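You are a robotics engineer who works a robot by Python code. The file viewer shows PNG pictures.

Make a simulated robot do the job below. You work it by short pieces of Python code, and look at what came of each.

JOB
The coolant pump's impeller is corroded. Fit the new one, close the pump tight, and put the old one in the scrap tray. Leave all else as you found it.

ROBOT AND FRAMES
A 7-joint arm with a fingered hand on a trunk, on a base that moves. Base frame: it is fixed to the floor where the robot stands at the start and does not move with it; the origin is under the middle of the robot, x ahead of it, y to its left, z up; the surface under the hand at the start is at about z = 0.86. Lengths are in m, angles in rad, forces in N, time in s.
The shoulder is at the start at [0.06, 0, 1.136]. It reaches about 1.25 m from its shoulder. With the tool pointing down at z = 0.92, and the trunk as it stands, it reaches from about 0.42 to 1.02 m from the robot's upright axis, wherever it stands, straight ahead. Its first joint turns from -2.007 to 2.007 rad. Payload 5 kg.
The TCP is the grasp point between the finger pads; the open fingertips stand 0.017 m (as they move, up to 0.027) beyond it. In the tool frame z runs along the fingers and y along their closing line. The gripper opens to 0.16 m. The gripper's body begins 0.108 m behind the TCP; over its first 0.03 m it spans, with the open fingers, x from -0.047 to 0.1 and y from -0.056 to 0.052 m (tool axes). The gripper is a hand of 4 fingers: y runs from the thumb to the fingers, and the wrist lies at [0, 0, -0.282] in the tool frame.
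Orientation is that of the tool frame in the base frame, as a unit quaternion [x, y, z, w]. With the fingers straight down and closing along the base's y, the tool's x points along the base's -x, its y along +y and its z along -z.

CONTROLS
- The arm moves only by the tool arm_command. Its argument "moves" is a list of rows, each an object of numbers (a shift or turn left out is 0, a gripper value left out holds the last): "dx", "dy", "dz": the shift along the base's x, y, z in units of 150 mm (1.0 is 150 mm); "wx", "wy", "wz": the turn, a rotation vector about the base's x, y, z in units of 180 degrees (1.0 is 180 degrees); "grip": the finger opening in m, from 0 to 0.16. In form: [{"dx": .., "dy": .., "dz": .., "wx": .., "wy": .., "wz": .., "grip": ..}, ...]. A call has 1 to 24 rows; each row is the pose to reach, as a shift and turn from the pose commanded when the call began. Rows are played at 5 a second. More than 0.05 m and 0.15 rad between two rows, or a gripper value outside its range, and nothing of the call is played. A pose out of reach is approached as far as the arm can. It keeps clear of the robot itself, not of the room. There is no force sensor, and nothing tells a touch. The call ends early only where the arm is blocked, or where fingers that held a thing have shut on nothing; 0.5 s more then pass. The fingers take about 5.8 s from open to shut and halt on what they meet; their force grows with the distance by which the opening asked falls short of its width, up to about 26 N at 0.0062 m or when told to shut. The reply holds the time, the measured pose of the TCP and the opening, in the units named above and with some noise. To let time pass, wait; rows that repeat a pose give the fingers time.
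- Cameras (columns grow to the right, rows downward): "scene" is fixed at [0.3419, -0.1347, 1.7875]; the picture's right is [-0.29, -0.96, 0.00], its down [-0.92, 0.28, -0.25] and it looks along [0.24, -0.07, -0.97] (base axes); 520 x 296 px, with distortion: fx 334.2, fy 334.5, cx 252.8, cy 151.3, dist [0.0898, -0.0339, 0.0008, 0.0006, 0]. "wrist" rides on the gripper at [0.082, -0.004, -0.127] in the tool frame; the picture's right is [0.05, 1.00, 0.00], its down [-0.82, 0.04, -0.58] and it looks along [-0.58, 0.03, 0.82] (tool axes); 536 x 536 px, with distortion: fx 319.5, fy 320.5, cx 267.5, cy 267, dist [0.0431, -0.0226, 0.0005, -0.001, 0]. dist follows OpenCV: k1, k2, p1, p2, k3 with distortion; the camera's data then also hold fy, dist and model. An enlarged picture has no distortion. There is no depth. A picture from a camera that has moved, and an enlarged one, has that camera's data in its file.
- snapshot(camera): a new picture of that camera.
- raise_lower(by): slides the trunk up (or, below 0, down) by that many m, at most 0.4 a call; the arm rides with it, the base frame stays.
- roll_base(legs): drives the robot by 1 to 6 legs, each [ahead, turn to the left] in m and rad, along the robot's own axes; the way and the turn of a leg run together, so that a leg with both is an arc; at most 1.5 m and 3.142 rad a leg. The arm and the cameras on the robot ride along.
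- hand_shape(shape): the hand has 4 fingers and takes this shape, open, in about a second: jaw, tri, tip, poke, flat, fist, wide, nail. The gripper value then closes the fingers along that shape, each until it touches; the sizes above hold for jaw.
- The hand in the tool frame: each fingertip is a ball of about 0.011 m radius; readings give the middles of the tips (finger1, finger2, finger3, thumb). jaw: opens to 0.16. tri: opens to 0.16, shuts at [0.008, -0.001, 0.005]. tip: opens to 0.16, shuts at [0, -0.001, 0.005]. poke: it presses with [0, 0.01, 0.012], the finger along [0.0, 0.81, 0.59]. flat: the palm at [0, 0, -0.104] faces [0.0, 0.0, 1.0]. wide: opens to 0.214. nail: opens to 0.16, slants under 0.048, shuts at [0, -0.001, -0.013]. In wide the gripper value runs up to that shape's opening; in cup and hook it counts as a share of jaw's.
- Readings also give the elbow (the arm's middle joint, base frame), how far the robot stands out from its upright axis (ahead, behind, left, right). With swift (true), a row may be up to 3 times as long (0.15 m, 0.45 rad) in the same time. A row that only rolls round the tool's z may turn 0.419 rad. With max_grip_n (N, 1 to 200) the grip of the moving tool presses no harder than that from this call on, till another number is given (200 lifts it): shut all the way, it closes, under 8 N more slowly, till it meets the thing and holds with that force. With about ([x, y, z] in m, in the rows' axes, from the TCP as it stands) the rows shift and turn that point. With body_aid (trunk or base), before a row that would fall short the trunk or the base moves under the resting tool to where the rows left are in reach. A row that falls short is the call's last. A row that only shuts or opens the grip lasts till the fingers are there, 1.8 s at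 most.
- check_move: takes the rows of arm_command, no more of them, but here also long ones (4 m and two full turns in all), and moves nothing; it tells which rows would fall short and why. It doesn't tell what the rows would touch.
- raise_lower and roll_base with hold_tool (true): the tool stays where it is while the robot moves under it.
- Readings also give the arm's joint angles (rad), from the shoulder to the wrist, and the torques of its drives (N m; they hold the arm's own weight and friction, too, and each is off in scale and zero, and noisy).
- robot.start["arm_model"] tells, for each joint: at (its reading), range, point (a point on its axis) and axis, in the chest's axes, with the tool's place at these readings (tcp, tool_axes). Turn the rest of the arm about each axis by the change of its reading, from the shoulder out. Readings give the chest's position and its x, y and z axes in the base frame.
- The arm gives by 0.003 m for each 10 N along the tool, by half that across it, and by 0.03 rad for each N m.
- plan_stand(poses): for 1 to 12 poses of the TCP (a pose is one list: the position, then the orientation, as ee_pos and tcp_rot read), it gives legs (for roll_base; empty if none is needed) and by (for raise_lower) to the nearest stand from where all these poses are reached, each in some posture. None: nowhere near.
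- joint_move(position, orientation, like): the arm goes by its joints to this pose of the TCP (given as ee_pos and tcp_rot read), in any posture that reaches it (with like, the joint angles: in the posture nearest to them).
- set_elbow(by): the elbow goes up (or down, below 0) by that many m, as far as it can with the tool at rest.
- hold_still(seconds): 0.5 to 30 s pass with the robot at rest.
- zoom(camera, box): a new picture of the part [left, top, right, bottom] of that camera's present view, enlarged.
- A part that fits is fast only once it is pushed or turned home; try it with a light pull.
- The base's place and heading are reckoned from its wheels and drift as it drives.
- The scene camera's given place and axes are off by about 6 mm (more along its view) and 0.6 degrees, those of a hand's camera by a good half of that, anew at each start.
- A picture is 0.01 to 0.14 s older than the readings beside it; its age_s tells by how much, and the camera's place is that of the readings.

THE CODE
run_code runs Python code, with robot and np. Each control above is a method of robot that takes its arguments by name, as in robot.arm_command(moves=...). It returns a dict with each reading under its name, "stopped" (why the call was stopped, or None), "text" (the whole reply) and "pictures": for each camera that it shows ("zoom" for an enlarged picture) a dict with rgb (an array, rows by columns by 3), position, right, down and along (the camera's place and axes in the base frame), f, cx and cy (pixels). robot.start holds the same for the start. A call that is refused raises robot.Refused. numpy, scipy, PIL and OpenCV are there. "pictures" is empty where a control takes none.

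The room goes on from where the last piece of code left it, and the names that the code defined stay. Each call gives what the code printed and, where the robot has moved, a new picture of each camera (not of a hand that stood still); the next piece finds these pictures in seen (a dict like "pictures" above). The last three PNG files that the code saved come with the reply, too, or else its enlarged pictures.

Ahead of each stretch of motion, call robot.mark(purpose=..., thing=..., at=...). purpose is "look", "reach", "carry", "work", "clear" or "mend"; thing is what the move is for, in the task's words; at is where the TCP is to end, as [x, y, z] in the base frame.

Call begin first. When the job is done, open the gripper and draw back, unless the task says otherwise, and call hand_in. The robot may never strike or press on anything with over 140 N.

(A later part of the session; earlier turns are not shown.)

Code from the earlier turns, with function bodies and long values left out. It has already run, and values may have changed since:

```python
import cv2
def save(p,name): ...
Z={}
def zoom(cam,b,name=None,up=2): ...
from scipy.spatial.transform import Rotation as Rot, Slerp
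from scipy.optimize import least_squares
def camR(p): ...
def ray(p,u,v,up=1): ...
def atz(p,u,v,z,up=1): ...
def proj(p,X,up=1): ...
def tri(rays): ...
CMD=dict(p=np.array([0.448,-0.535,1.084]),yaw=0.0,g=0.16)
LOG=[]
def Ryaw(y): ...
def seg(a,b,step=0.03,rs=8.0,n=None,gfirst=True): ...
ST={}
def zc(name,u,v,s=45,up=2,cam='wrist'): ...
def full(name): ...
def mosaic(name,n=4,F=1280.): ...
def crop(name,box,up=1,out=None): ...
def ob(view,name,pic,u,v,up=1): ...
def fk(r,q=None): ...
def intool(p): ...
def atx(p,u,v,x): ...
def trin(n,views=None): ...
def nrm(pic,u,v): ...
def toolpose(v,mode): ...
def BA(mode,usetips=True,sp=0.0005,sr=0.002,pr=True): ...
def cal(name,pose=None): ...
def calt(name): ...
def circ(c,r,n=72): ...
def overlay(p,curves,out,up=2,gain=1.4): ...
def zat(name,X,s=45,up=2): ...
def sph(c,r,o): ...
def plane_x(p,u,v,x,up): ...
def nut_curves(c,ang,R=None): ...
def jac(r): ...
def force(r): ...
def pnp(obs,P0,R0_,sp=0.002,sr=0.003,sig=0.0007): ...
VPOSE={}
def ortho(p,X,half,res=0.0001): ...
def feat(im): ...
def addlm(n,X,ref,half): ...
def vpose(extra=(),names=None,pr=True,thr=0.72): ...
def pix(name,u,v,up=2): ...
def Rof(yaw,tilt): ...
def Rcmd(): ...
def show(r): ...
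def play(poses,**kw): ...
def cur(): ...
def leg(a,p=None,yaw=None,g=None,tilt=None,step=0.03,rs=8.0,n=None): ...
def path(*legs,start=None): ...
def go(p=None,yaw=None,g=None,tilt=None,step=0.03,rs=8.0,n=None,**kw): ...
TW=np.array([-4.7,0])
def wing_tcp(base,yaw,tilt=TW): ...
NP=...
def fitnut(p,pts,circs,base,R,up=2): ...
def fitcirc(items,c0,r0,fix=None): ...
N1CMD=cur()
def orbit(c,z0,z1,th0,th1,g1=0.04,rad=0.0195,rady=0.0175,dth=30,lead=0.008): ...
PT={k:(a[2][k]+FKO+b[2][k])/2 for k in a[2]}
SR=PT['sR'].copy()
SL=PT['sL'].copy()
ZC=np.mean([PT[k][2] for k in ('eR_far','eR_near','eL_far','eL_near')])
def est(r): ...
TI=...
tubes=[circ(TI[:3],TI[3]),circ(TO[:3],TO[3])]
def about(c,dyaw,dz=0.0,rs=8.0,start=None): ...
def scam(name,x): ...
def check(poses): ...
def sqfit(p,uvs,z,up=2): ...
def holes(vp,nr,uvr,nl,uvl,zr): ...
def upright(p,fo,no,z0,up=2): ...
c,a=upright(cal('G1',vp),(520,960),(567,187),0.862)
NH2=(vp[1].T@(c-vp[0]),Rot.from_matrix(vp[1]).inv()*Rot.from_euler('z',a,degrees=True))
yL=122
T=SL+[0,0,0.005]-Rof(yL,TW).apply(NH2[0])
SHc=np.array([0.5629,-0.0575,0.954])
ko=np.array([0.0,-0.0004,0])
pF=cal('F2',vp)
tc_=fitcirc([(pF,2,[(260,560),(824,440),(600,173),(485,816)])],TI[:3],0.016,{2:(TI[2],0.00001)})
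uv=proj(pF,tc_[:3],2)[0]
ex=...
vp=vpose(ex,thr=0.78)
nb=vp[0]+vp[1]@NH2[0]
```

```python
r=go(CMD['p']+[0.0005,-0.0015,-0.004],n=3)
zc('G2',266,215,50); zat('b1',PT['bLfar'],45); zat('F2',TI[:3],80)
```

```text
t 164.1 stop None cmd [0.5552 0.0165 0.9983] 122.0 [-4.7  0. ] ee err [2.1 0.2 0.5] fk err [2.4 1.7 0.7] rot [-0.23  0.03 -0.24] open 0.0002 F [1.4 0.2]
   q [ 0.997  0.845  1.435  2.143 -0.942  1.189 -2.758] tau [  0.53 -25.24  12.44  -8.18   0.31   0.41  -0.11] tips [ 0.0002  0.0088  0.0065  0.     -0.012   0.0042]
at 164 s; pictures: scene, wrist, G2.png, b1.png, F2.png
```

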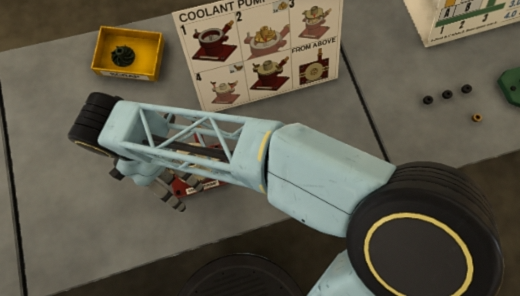

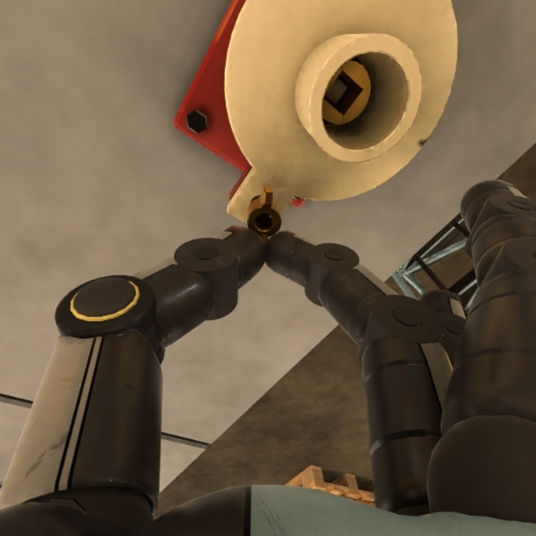

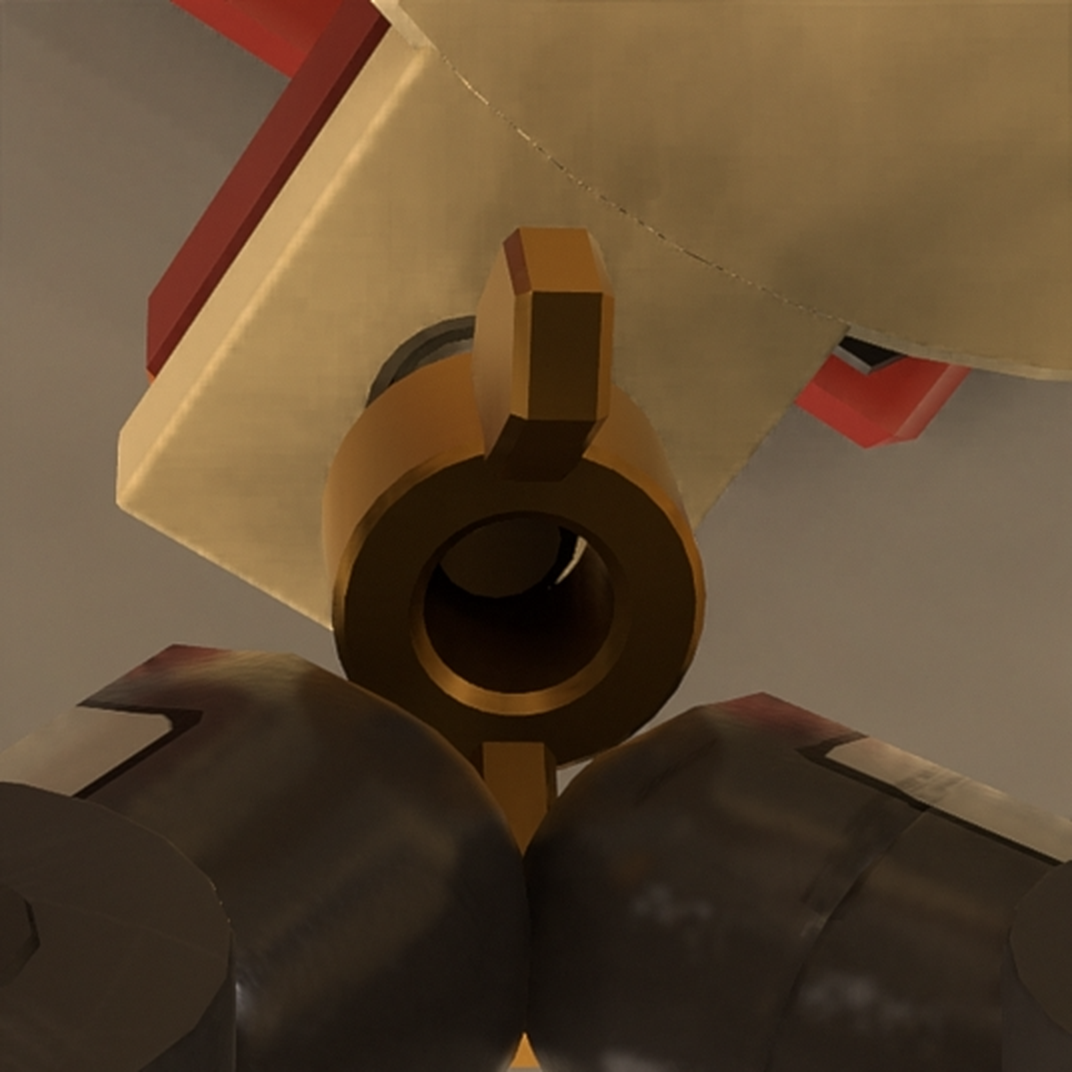

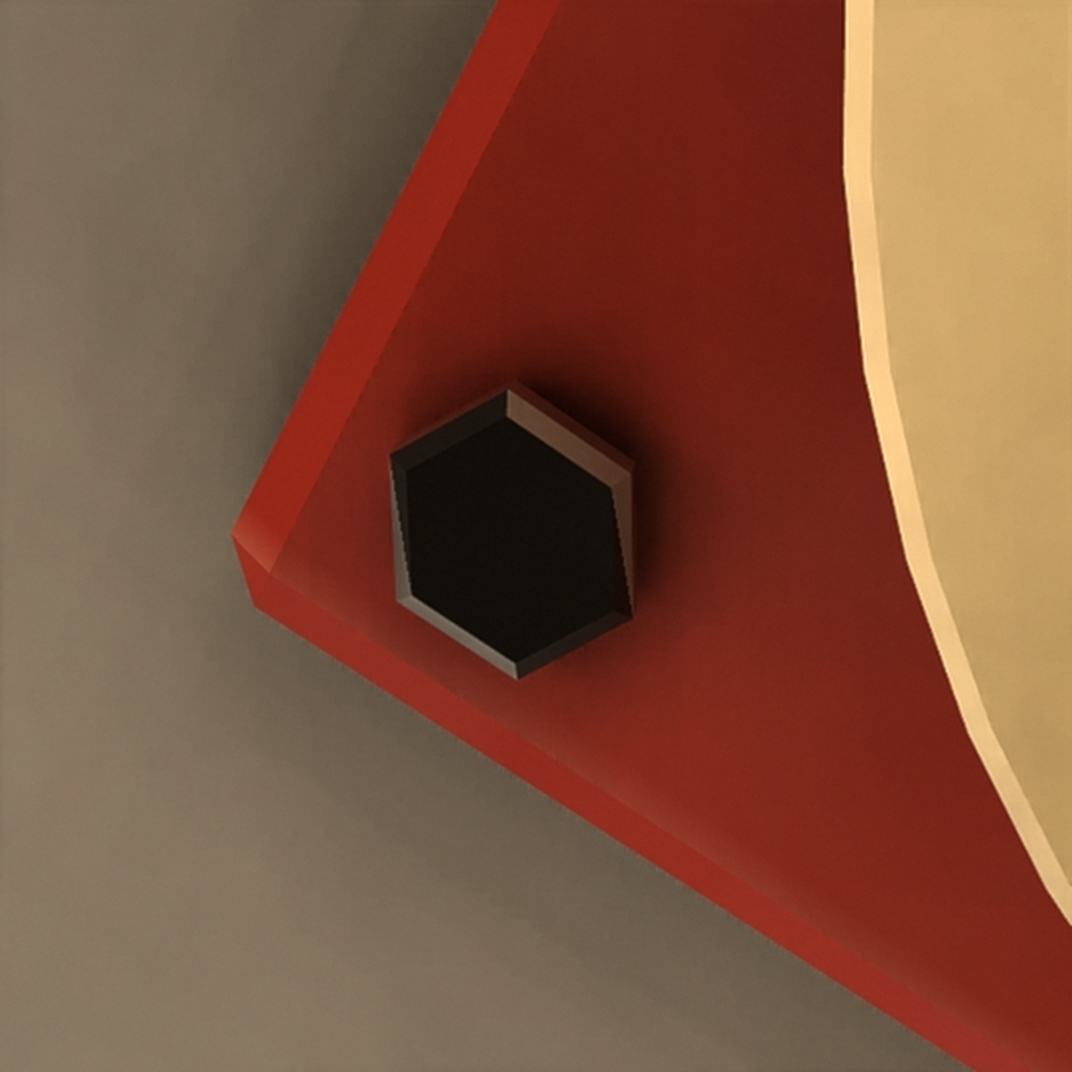

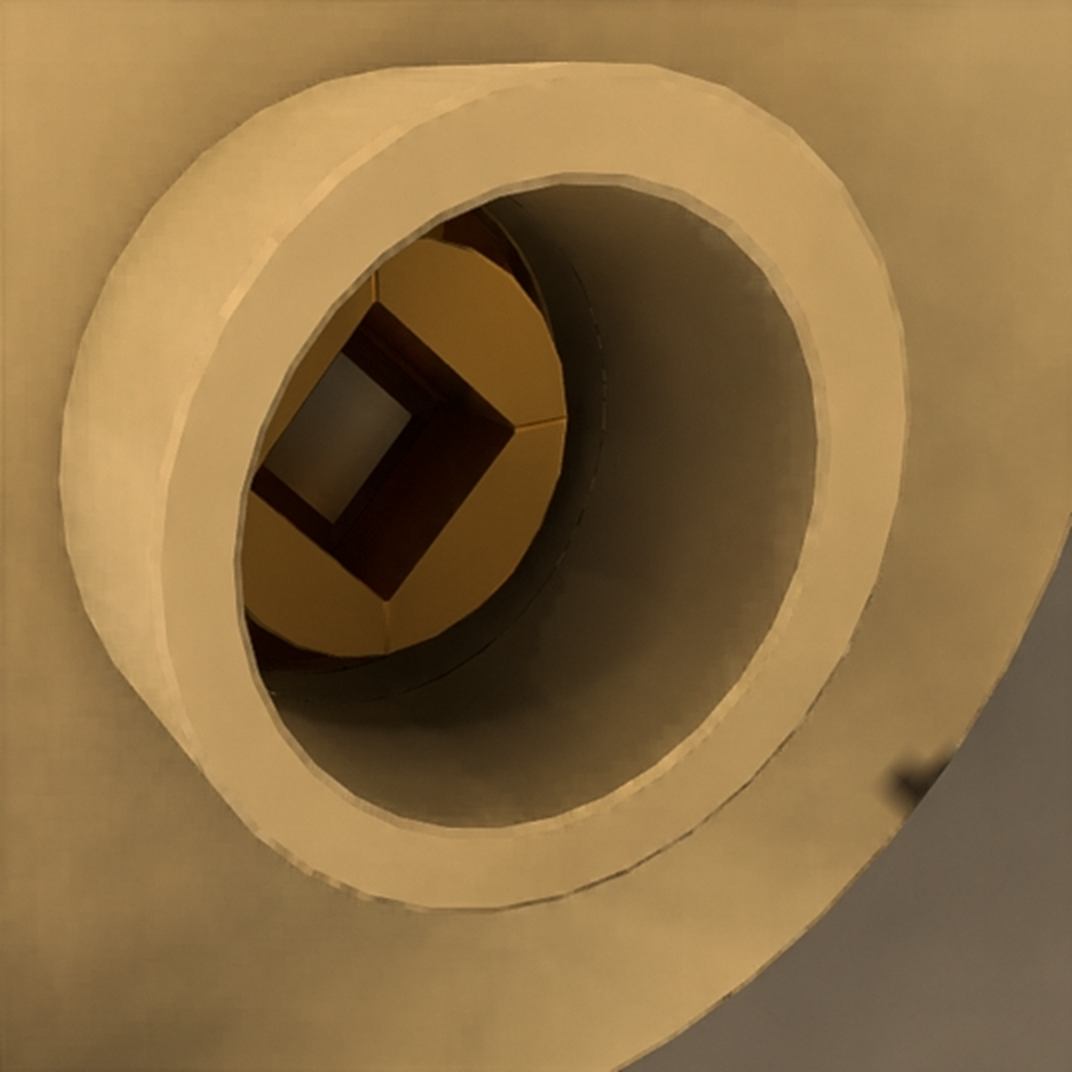

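```python
pF=cal('F2'); tc_=fitcirc([(pF,2,[(242,570),(817,440),(590,184),(485,827)])],TI[:3],0.016,{2:(TI[2],0.00001)}); uv=proj(pF,tc_[:3],2)[0]
ex=[(PT['bLfar'],pix('b1',512,540)),(SHc+[-0.0042,-0.0041,0],pix('F2',412,416)),(SHc+[-0.0041,0.0042,0],pix('F2',333,524)),(TI[:3]+ko,pix('F2',*uv)),(PT['eL_far']+ko,pix('G2',117,502)),(SL,pix('G2',498,539))]
vp=vpose(ex,thr=0.78)
nb=vp[0]+vp[1]@NH2[0]; print('nut base - stud top mm',(nb-SL)*1e3)
p=cal('G2',vp); print('bore - stud',(atz(p,500,518,nb[2]+0.0007,2)-atz(p,498,539,SL[2],2))*1e3)
overlay(p,[circ(SL,0.003),circ(np.r_[SL[:2],ZC],0.0056),circ(atz(p,500,518,nb[2]+0.0007,2),0.0043),circ(atz(p,500,518,nb[2]+0.0007,2),0.0084)],'G2',2,2.2)
```

```text
circle [ 0.5635 -0.0567  0.9958  0.016 ] rms mm 0.01
vpose [0.5563 0.0164 0.9978] vs cmd [ 1.2 -0.1 -0.5] vs est [-1.1 -0.9 -1.1] rot [-0.35  0.05 -0.17] [('x', 1.2), ('x', 1.6), ('x', 1.9), ('x', 3.0), ('x', 0.9), ('x', 2.6)]
nut base - stud top mm [ 0.619  -1.7182  0.555 ]
bore - stud [ 0.9487 -1.3915  1.255 ]
at 164 s; pictures: G2.png
```

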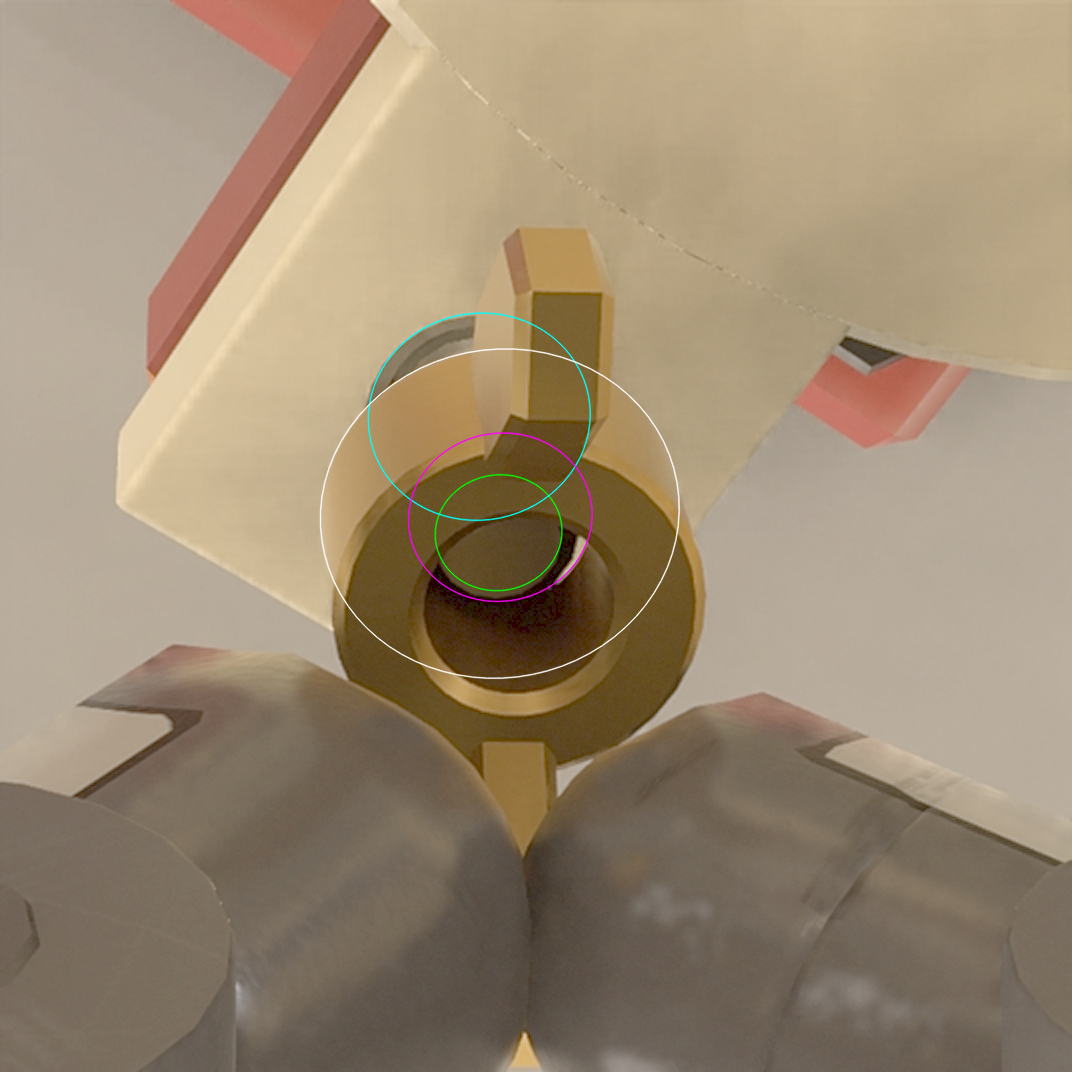

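```python
r=go(CMD['p']+[-0.0007,0.001,-0.0003],n=2)
zc('G2',266,215,50); overlay(cal('G2'),[],'G2',2,2.2)
```

```text
t 164.6 stop None cmd [0.5545 0.0175 0.998 ] 122.0 [-4.7  0. ] ee err [ 1.2  1.5 -0.2] fk err [2.2 2.4 0.4] rot [-0.21  0.02 -0.33] open 0.0002 F [ 1.3 -0. ]
   q [ 0.995  0.845  1.435  2.145 -0.942  1.187 -2.754] tau [ -0.41 -24.97  13.37  -7.36   0.32   0.36   0.09] tips [ 0.0002  0.0088  0.0065  0.     -0.012   0.0042]
at 165 s; pictures: scene, wrist, G2.png
```

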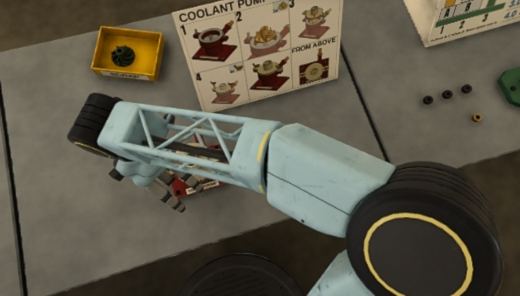

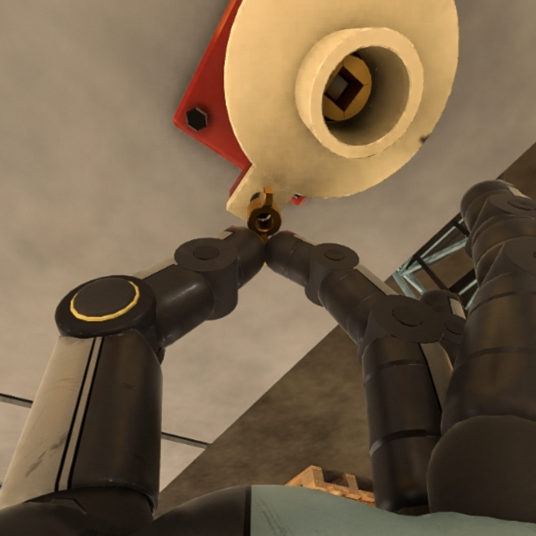

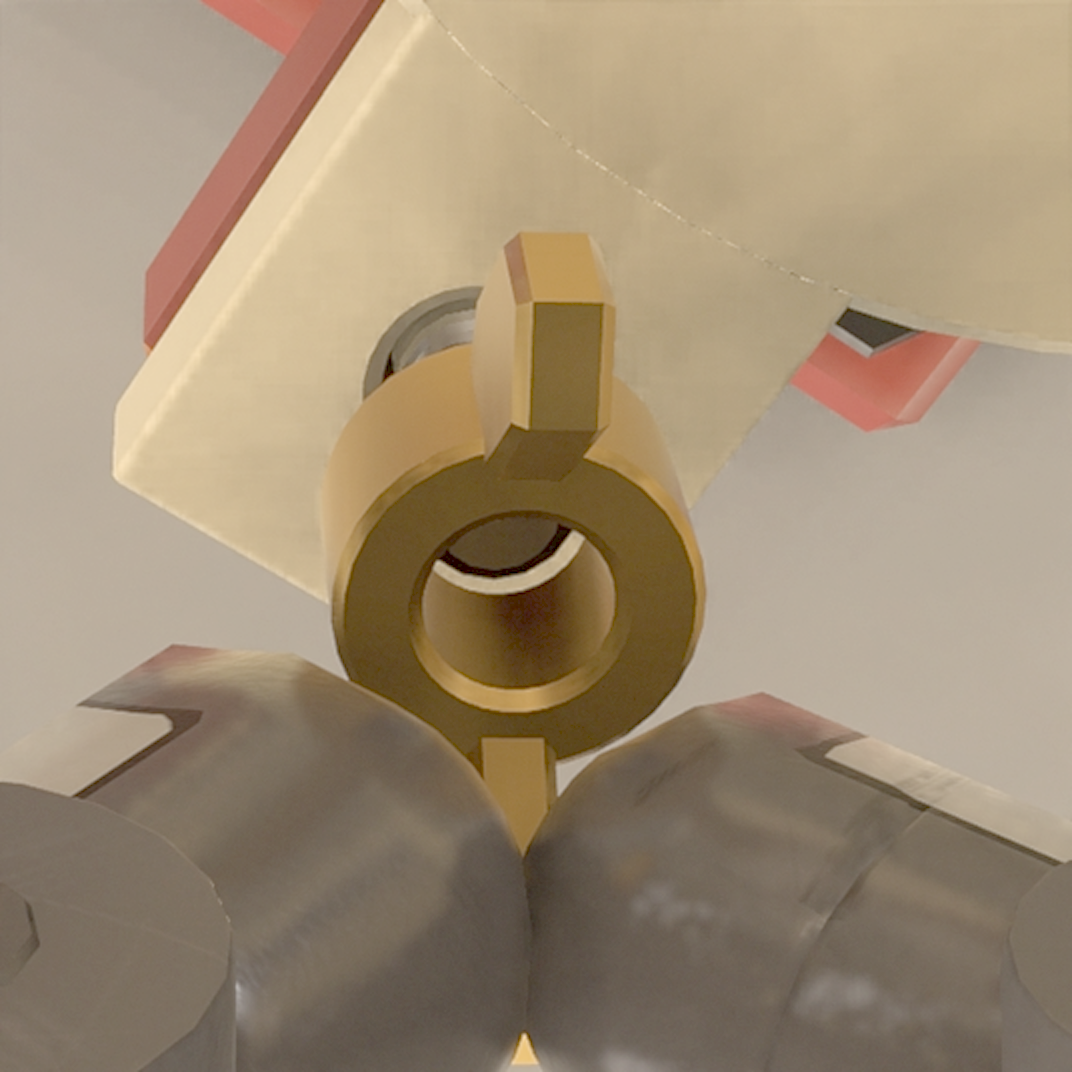

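```python
r=go(CMD['p']+[0.0001,-0.0001,-0.0035],n=3)
zc('G2',266,215,50); overlay(cal('G2'),[],'G2',2,2.2)
```

```text
t 165.6 stop None cmd [0.5546 0.0174 0.9945] 122.0 [-4.7  0. ] ee err [ 0.9  1.7 -0.4] fk err [1.1 1.7 0.7] rot [-0.3   0.01 -0.29] open 0.0002 F [ 2. -0.]
   q [ 0.993  0.845  1.429  2.15  -0.948  1.182 -2.751] tau [ -0.24 -24.69  12.51  -6.87   0.48   0.48  -0.12] tips [ 0.0002  0.0088  0.0065  0.     -0.012   0.0042]
at 166 s; pictures: scene, wrist, G2.png
```

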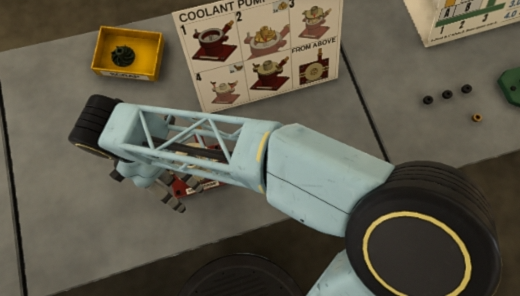

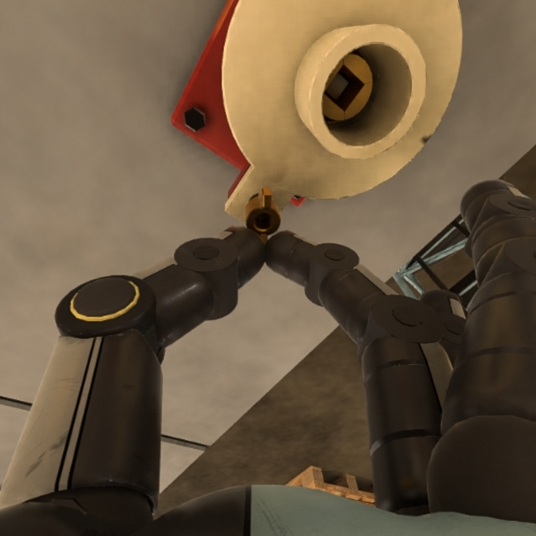

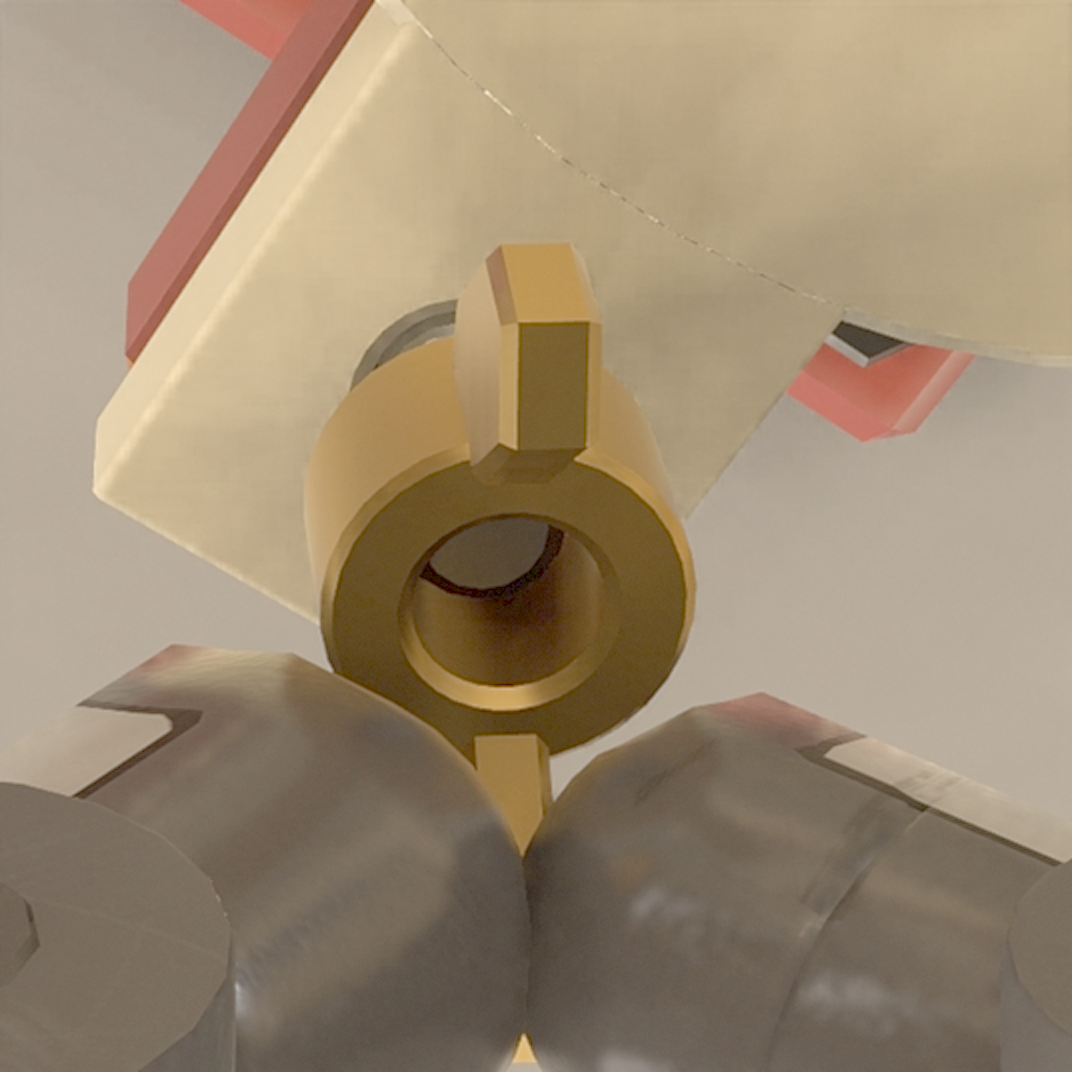

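```python
print(CMD, NH2, N1CMD)
full('w0')
```

```text
{'p': array([0.5546, 0.0174, 0.9945]), 'yaw': 122.0, 'g': 0.0, 'tilt': array([-4.7,  0. ])} (array([ 0.0141, -0.002 ,  0.0209]), Rotation.from_matrix(array([[-1.    , -0.0026,  0.0015],
                            [-0.0024,  0.9968,  0.0802],
                            [-0.0017,  0.0802, -0.9968]]))) (array([ 0.6016, -0.2265,  0.885 ]), 62.0, 0.0, array([-4.7,  0. ]))
at 166 s; pictures: none, as the robot has not moved
```

```python
from PIL import Image
Image.fromarray(Z['w0']['rgb']).save('w0.png')
p=zc('l0',262,225,60)
print(LOG[-1][1]['text'])
for c,r in LOG[-6:]: print(c['p'],c['yaw'],c['g'],np.round(r['ee_pos'],4))
```

```text
time: 165.6
ee_pos: [0.5555, 0.0191, 0.9941]
tcp_rot: [0.872, -0.487, -0.019, 0.038]
opening: 0.0002
shape: tip
fingertips: [[0.0294, 0.0961, 0.0054], [0.0002, 0.0088, 0.0065], [-0.0302, 0.0963, 0.0044], [0.0, -0.012, 0.0042]]
joint angles: [0.993, 0.845, 1.429, 2.15, -0.948, 1.182, -2.751]
joint torques: [-0.24, -24.69, 12.51, -6.87, 0.48, 0.48, -0.12]
elbow: [0.304, -0.2927, 1.4632]
joints allow a turn about the tool's z of: [6.283, -0.349]
trunk travel left (down, up): [-0.491, 0.499]
robot x, y, heading: [0.0035, -0.0026, -0.0]
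stands out: [0.639, 0.31, 0.35, 0.386]
chest position: [0.0008, -0.0005, 1.1358]
chest axes: [[1.0, 0.0, -0.0002], [0.0, 1.0, 0.0], [0.0002, 0.0, 1.0]]
[0.631  0.1549 0.8824] 89.94292273623427 0.0 [0.633  0.1552 0.8832]
[0.631  0.1549 0.8984] 89.94292273623427 0.0 [0.6328 0.1555 0.8994]
[0.5547 0.018  1.0023] 122.0 0.0 [0.5559 0.0184 1.0031]
[0.5552 0.0165 0.9983] 122.0 0.0 [0.5573 0.0167 0.9988]
[0.5545 0.0175 0.998 ] 122.0 0.0 [0.5557 0.019  0.9978]
[0.5546 0.0174 0.9945] 122.0 0.0 [0.5555 0.0191 0.9941]
at 166 s; pictures: w0.png, l0.png
```

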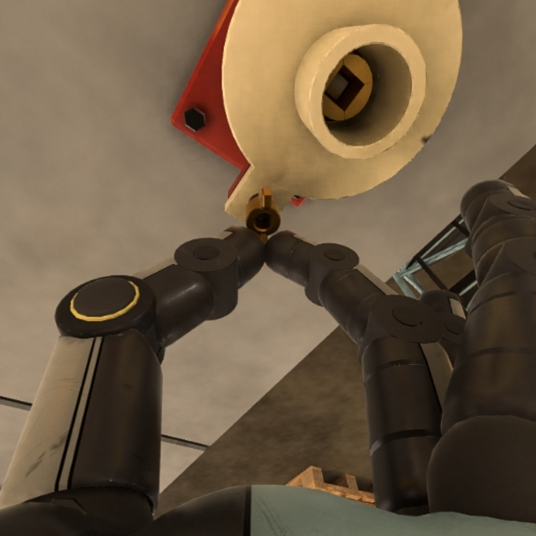

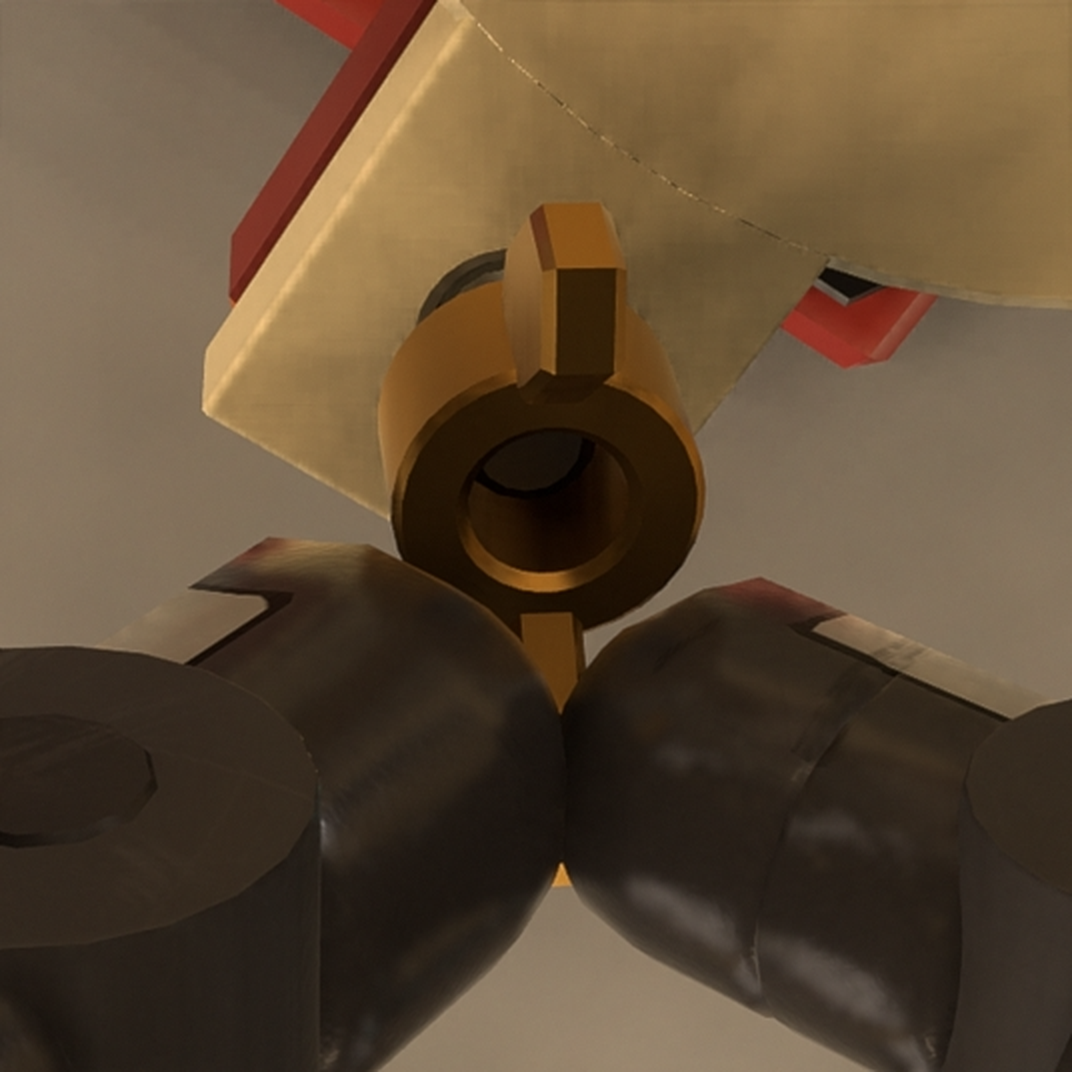

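```python
robot.mark(purpose='carry',thing='left wing nut',at=[0.5552,0.0168,0.989])
r=go(p=[0.5551,0.0168,0.9915],n=3)
p=zc('l1',262,225,60)
```

```text
t 166.6 stop None cmd [0.5551 0.0168 0.9915] 122.0 [-4.7  0. ] ee err [-0.4  0.6  0.7] fk err [1.4 1.1 0.6] rot [-0.29  0.   -0.31] open 0.0002 F [3.4 0.9]
   q [ 0.991  0.848  1.422  2.15  -0.953  1.178 -2.751] tau [ -0.36 -24.77  11.43  -6.75   0.63   0.9    0.03] tips [ 0.0002  0.0088  0.0065  0.0004 -0.0127  0.0039]
at 167 s; pictures: scene, wrist, l1.png
```

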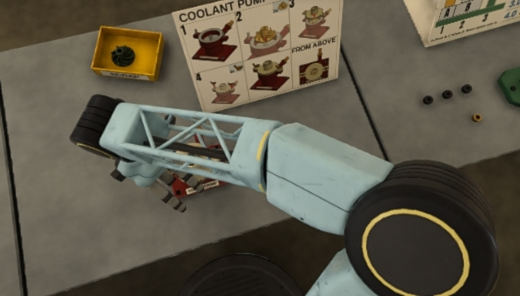

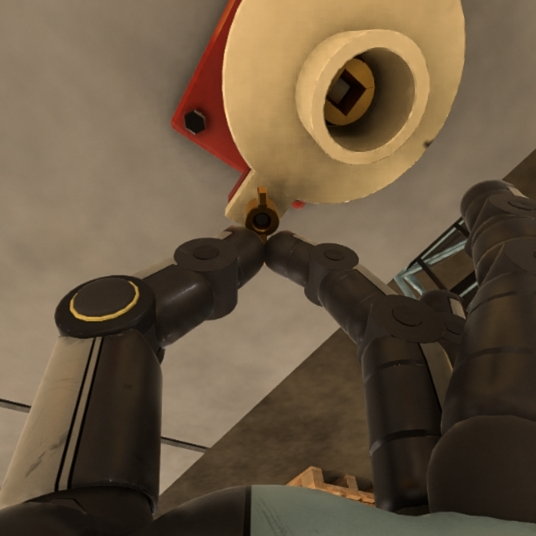

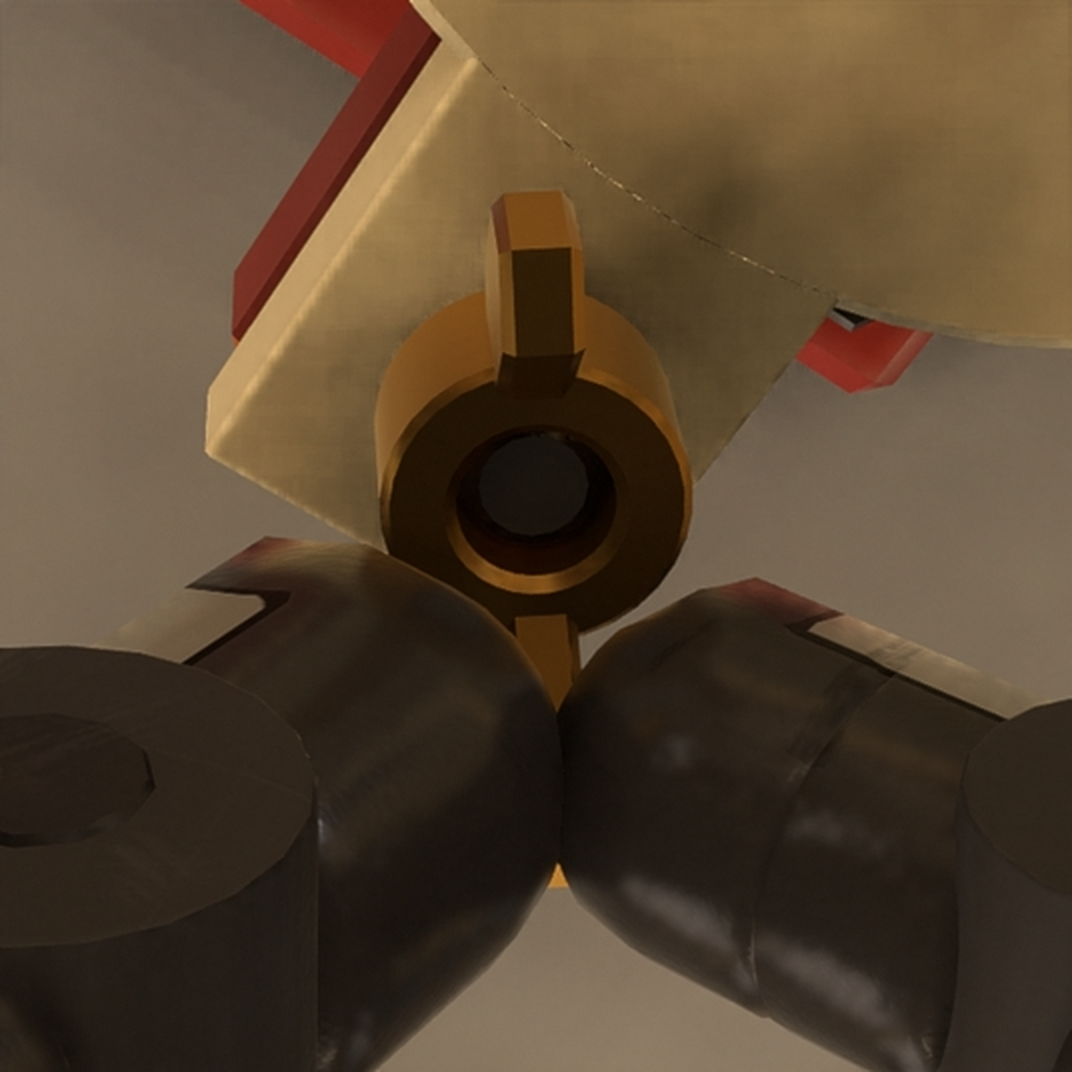

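```python
p=zc('l2',262,215,45)
im=cv2.resize(p['rgb'],None,fx=2,fy=2,interpolation=cv2.INTER_CUBIC); Image.fromarray((255*(im/255.)**(1/2.0)).astype(np.uint8)).save('l2g.png')
print(NP)
```

```text
{'n_out': (-18.3, 0, 19.6), 'n_in': (-13.2, 0, 20.8), 'f_root': (6.7, 0, 10.5), 'f_in': (13.2, 0, 20.8), 'f_out': (18.3, 0, 19.6), 'n_root': (-6.7, 0, 10.5)}
at 167 s; pictures: l2.png, l2g.png
```

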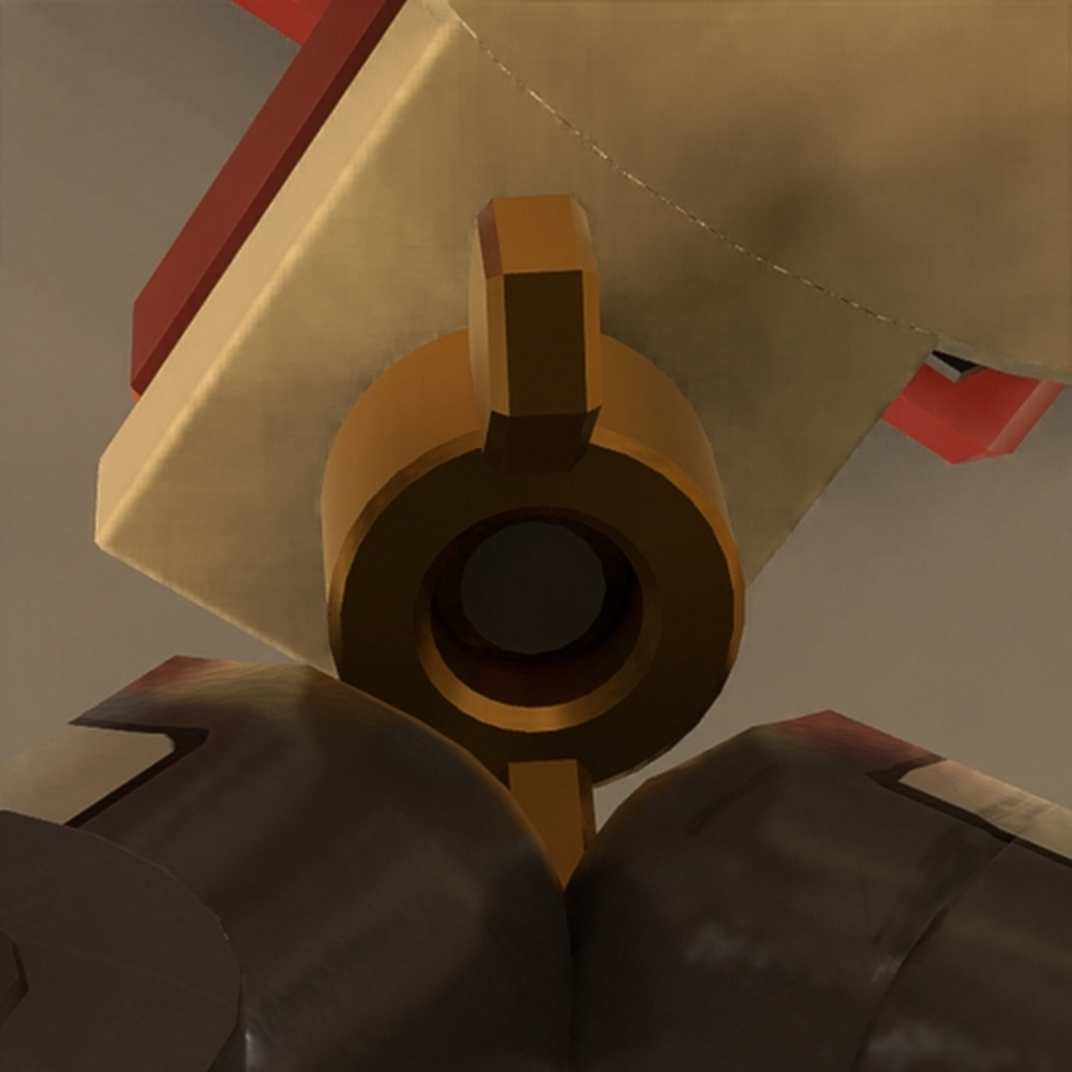

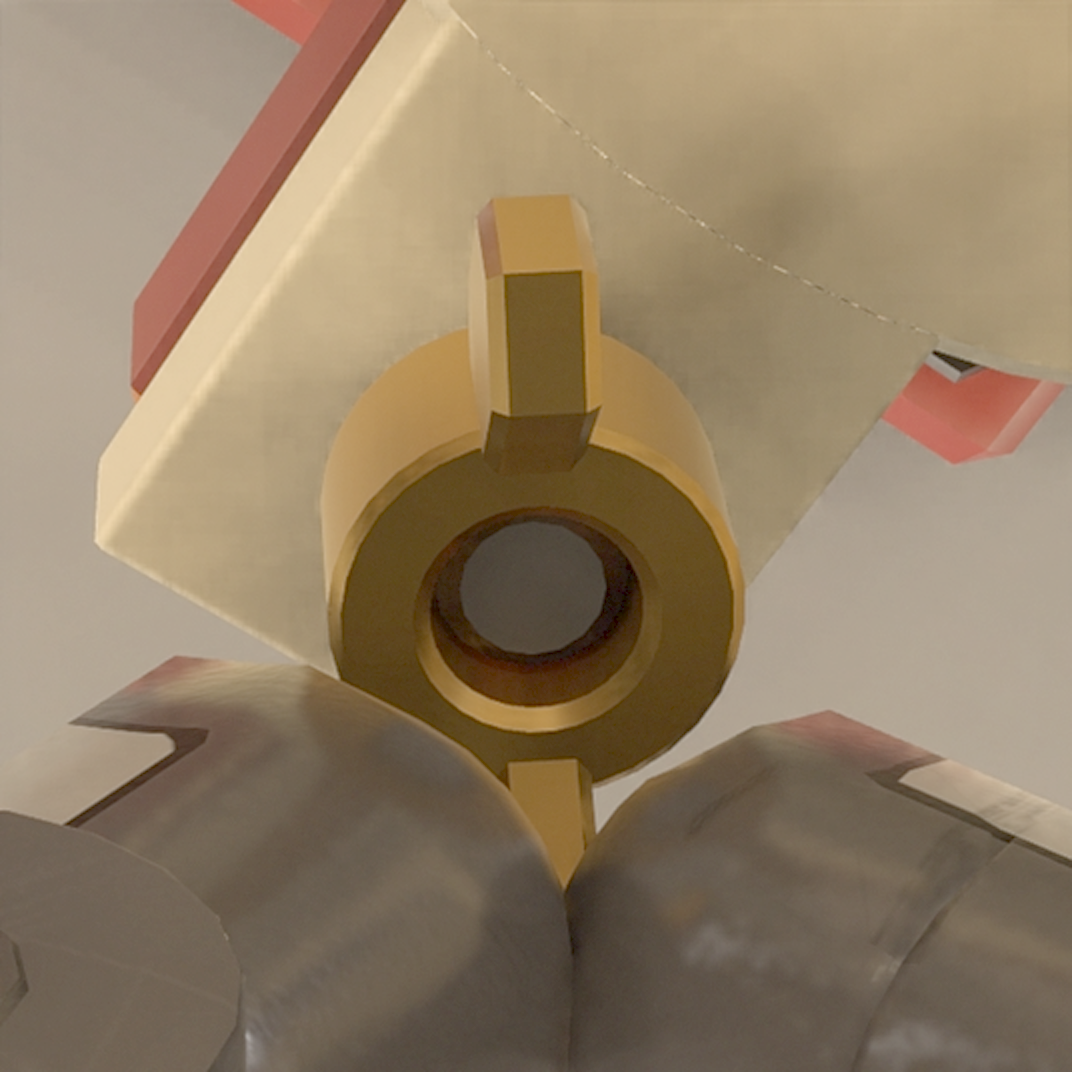

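```python
q=cal('l2')
c,Q=fitnut(q,{'n_out':(543,273),'n_in':(548,415),'f_root':(543,761),'n_root':(535,470)},
 {(0.0105,0.0048):[(416,615),(428,665),(460,708),(500,728),(545,733),(590,720),(630,690),(661,615),(540,497)],
  (0.0105,0.0077):[(342,620),(380,515),(450,455),(640,463),(705,530),(734,610),(715,700)]},np.array([0.5634,0.0062,0.969]),Rot.from_euler('z',122,degrees=True))
top=c+Q.apply([0,0,0.0105]); print('hubtop',top, proj(q,top,2))
o,d=ray(q,534,587,2)
# closest point of stud-top ray with nut axis / vertical
for ax in (Q.apply([0,0,1]),np.array([0,0,1.])):
    s=np.linalg.lstsq(np.c_[d,-ax],top-o,rcond=None)[0]; print('stud top rel hub top',s[1],o+d*s[0])
print(est(LOG[-1][1])[0])
```

```text
nut base [0.5645 0.0056 0.9735] axis [0.0257 0.0202 0.9995] wing deg 124.8 rms 1.64
hubtop [0.5648 0.0058 0.984 ] [[538.6296 621.0846]]
stud top rel hub top -0.0029537428614773106 [0.5648 0.0058 0.981 ]
stud top rel hub top -0.002950178385258782 [0.5648 0.0058 0.981 ]
[0.5554 0.0176 0.9922]
at 167 s; pictures: none, as the robot has not moved
```

```python
st=(np.array([0.5556,0.0171,0.9908]),122.0,0.0,np.array(TW,float))
P=about([0.5635,0.0058],-60,-0.0008,rs=7.5,start=st)
robot.mark(purpose='work',thing='left wing nut',at=[float(v) for v in P[-1][0]])
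r=play(P)
p=zc('l3',262,215,45)
```

```text
t 168.5 stop None cmd [0.5693 0.0183 0.99  ] 62.0 [-4.7  0. ] ee err [ 0.7 -0.1  2.4] fk err [0.4 1.  1.6] rot [ 0.15  0.23 -0.25] open 0.0003 F [-1.5 -2.7]
   q [ 0.953  0.693  1.25   2.114 -0.73   0.993 -1.936] tau [ -0.64 -23.77  10.7   -9.66   0.3   -0.68  -0.17] tips [ 0.0002  0.0088  0.0065 -0.0004 -0.0118  0.0028]
at 169 s; pictures: scene, wrist, l3.png
```

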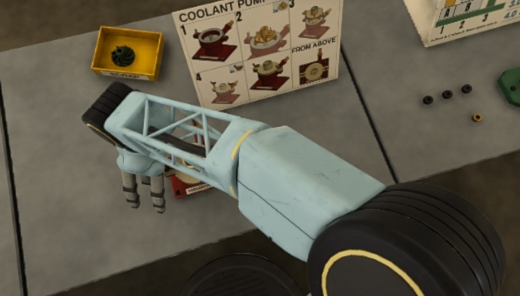

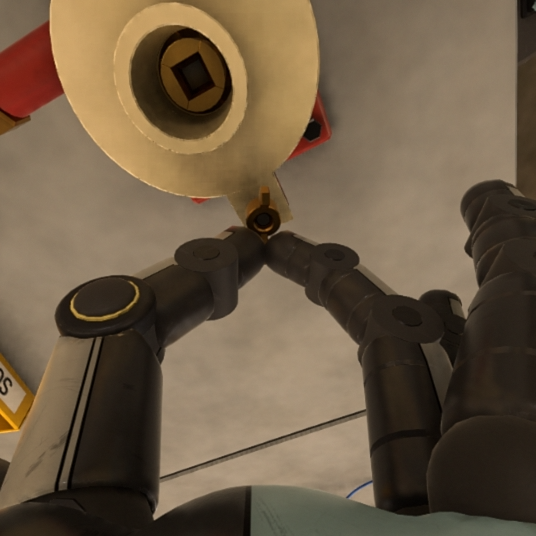

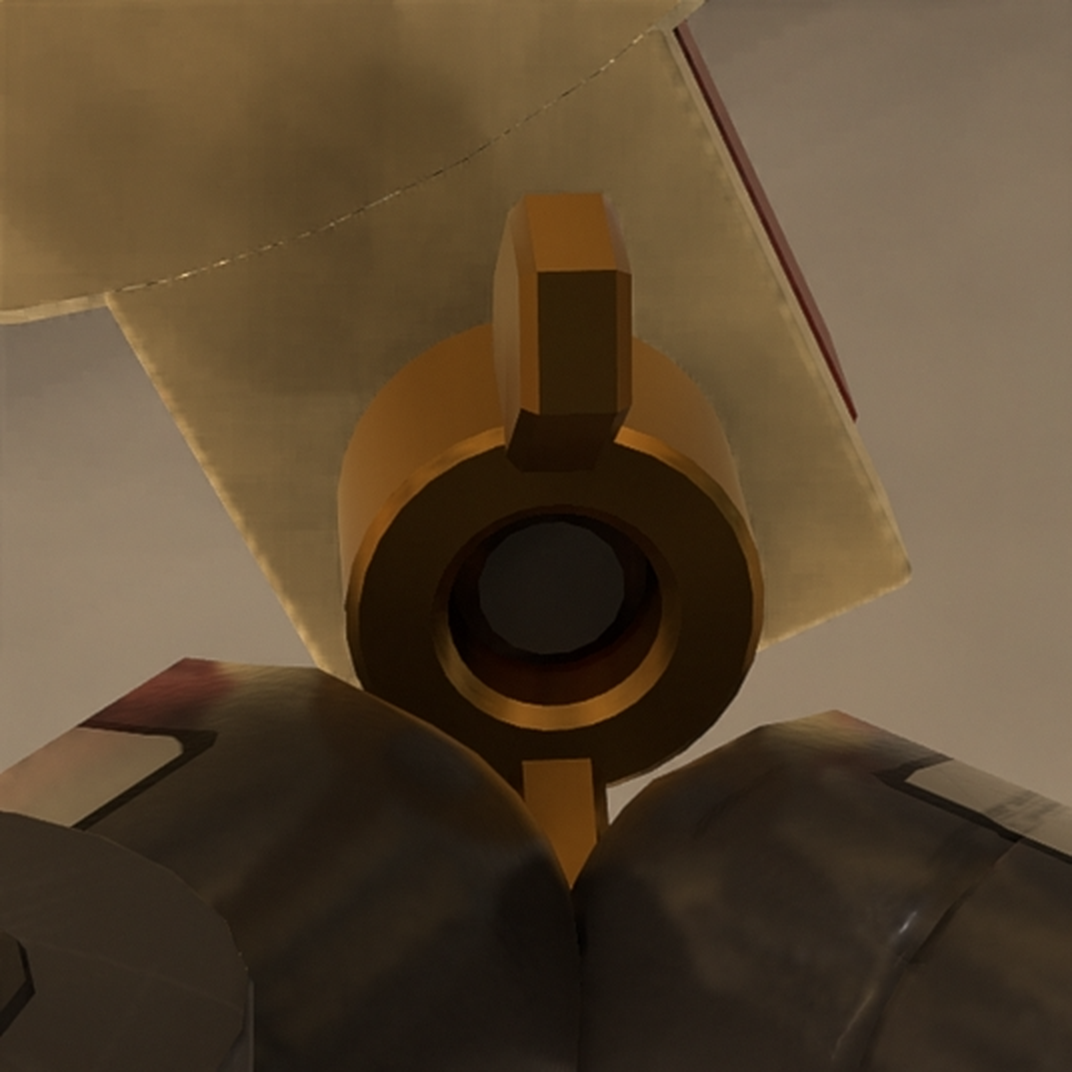

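```python
def orbit2(c,z0,z1,th0,th1,y0,y1,g0,g1=0.04,rad=0.0195,rady=0.0175,dth=26,lead=0.008):
    n=int(np.ceil(abs(th1-th0)/dth-1e-9)); out=[]; g=g0; s=np.sign(th1-th0)
    for i in range(1,n+1):
        yaw=y0+(y1-y0)*i/n; ty=Ryaw(yaw).apply([0,1,0]); a0=yaw+90
        t=th0+(th1-th0)*i/n; th=np.radians(t); g=g+np.clip(g1-g,-0.005,0.005)
        b=np.interp((s*(t-a0)+180)%360,[0,110,180,250,330,360],[0,0,1,1,0,0])*min(1,i/3 if g0<0.03 else 1)
        u=np.array([np.cos(th),np.sin(th),0]); d=rad*u+(rady-rad)*(u@ty)*ty-lead*b*ty
        out.append((np.array([c[0],c[1],z0+(z1-z0)*i/n])+d-ty*(g/2+0.0112),yaw,g1,np.zeros(2)))
    return out
CL=[0.5634,0.006]
P0=leg(cur(),p=[0.5712,0.0168,0.9888],g=0.04,tilt=[0,0],n=3)
P1=orbit2(CL,0.9886,0.9873,106,-320,62,90,0.013)
for x in P0+P1: print(np.round(x[0],4),round(x[1],1))
robot.mark(purpose='work',thing='left wing nut',at=[float(v) for v in P1[-1][0]])
r=play(P0+P1,max_grip_n=200)
p=zat('l4',SL,45)
```

```text
[0.57   0.0178 0.9896] 62.0
[0.5706 0.0173 0.9892] 62.0
[0.5712 0.0168 0.9888] 62.0
[0.5874 0.0149 0.9885] 63.6
[0.5977 0.0114 0.9884] 65.3
[0.6044 0.0056 0.9884] 66.9
[ 0.6069 -0.0015  0.9883] 68.6
[ 0.6083 -0.01    0.9882] 70.2
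[ 0.6053 -0.0168  0.9881] 71.9
[ 0.599  -0.0208  0.9881] 73.5
[ 0.5917 -0.0213  0.988 ] 75.2
[ 0.5847 -0.0182  0.9879] 76.8
[ 0.582  -0.0123  0.9878] 78.5
[ 0.5824 -0.0042  0.9878] 80.1
[0.5853 0.0051 0.9877] 81.8
[0.589  0.0138 0.9876] 83.4
[0.5952 0.0202 0.9875] 85.1
[0.601  0.0233 0.9875] 86.7
[0.6057 0.0227 0.9874] 88.4
[0.609  0.0185 0.9873] 90.0
!! time: 171.3
ee_pos: [0.6002, -0.0001, 0.9956]
tcp_rot: [-0.567, 0.823, 0.019, 0.018]
opening: 0.0379
shape: tip
fingertips: [[0.0294, 0.1253, -0.0151], [0.0006, 0.0238, 0.0039], [-0.0301, 0.1166, -0.0085], [-0.0002, -0.0351, 0.0037]]
joint angles: [0.988, 0.709, 1.26, 2.091, -0.794, 0.946, -2.072]
joint torques: [0.98, -23.05, 8.94, -9.77, 0.37, 0.13, 0.12]
elbow: [0.2783, -0.2584, 1.5046]
joints allow a turn about the tool's z of: [6.283, -1.222]
trunk travel left (down, up): [-0.49, 0.5]
robot x, y, heading: [0.0034, -0.0026, -0.0]
stands out: [0.686, 0.31, 0.35, 0.35]
chest position: [-0.0006, -0.0, 1.1352]
chest axes: [[1.0, -0.0007, 0.0003], [0.0007, 1.0, -0.0007], [-0.0003, 0.0007, 1.0]]
stopped in row 12: the arm was blocked; the commanded pose is now the measured one
t 171.3 stop stopped in row 12: the arm was blocked; the commanded pose is now the measured one cmd [0.609  0.0185 0.9873] 90.0 [0. 0.] ee err [ -8.8 -18.6   8.3] fk err [ -7.8 -16.    7.9] rot [  3.07   0.05 -20.88] open 0.0379 F [ 0.9 -1.1]
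   q [ 0.988  0.709  1.26   2.091 -0.794  0.946 -2.072] tau [  0.98 -23.05   8.94  -9.77   0.37   0.13   0.12] tips [ 0.0006  0.0238  0.0039 -0.0002 -0.0351  0.0037]
at 171 s; pictures: scene, wrist, l4.png
```

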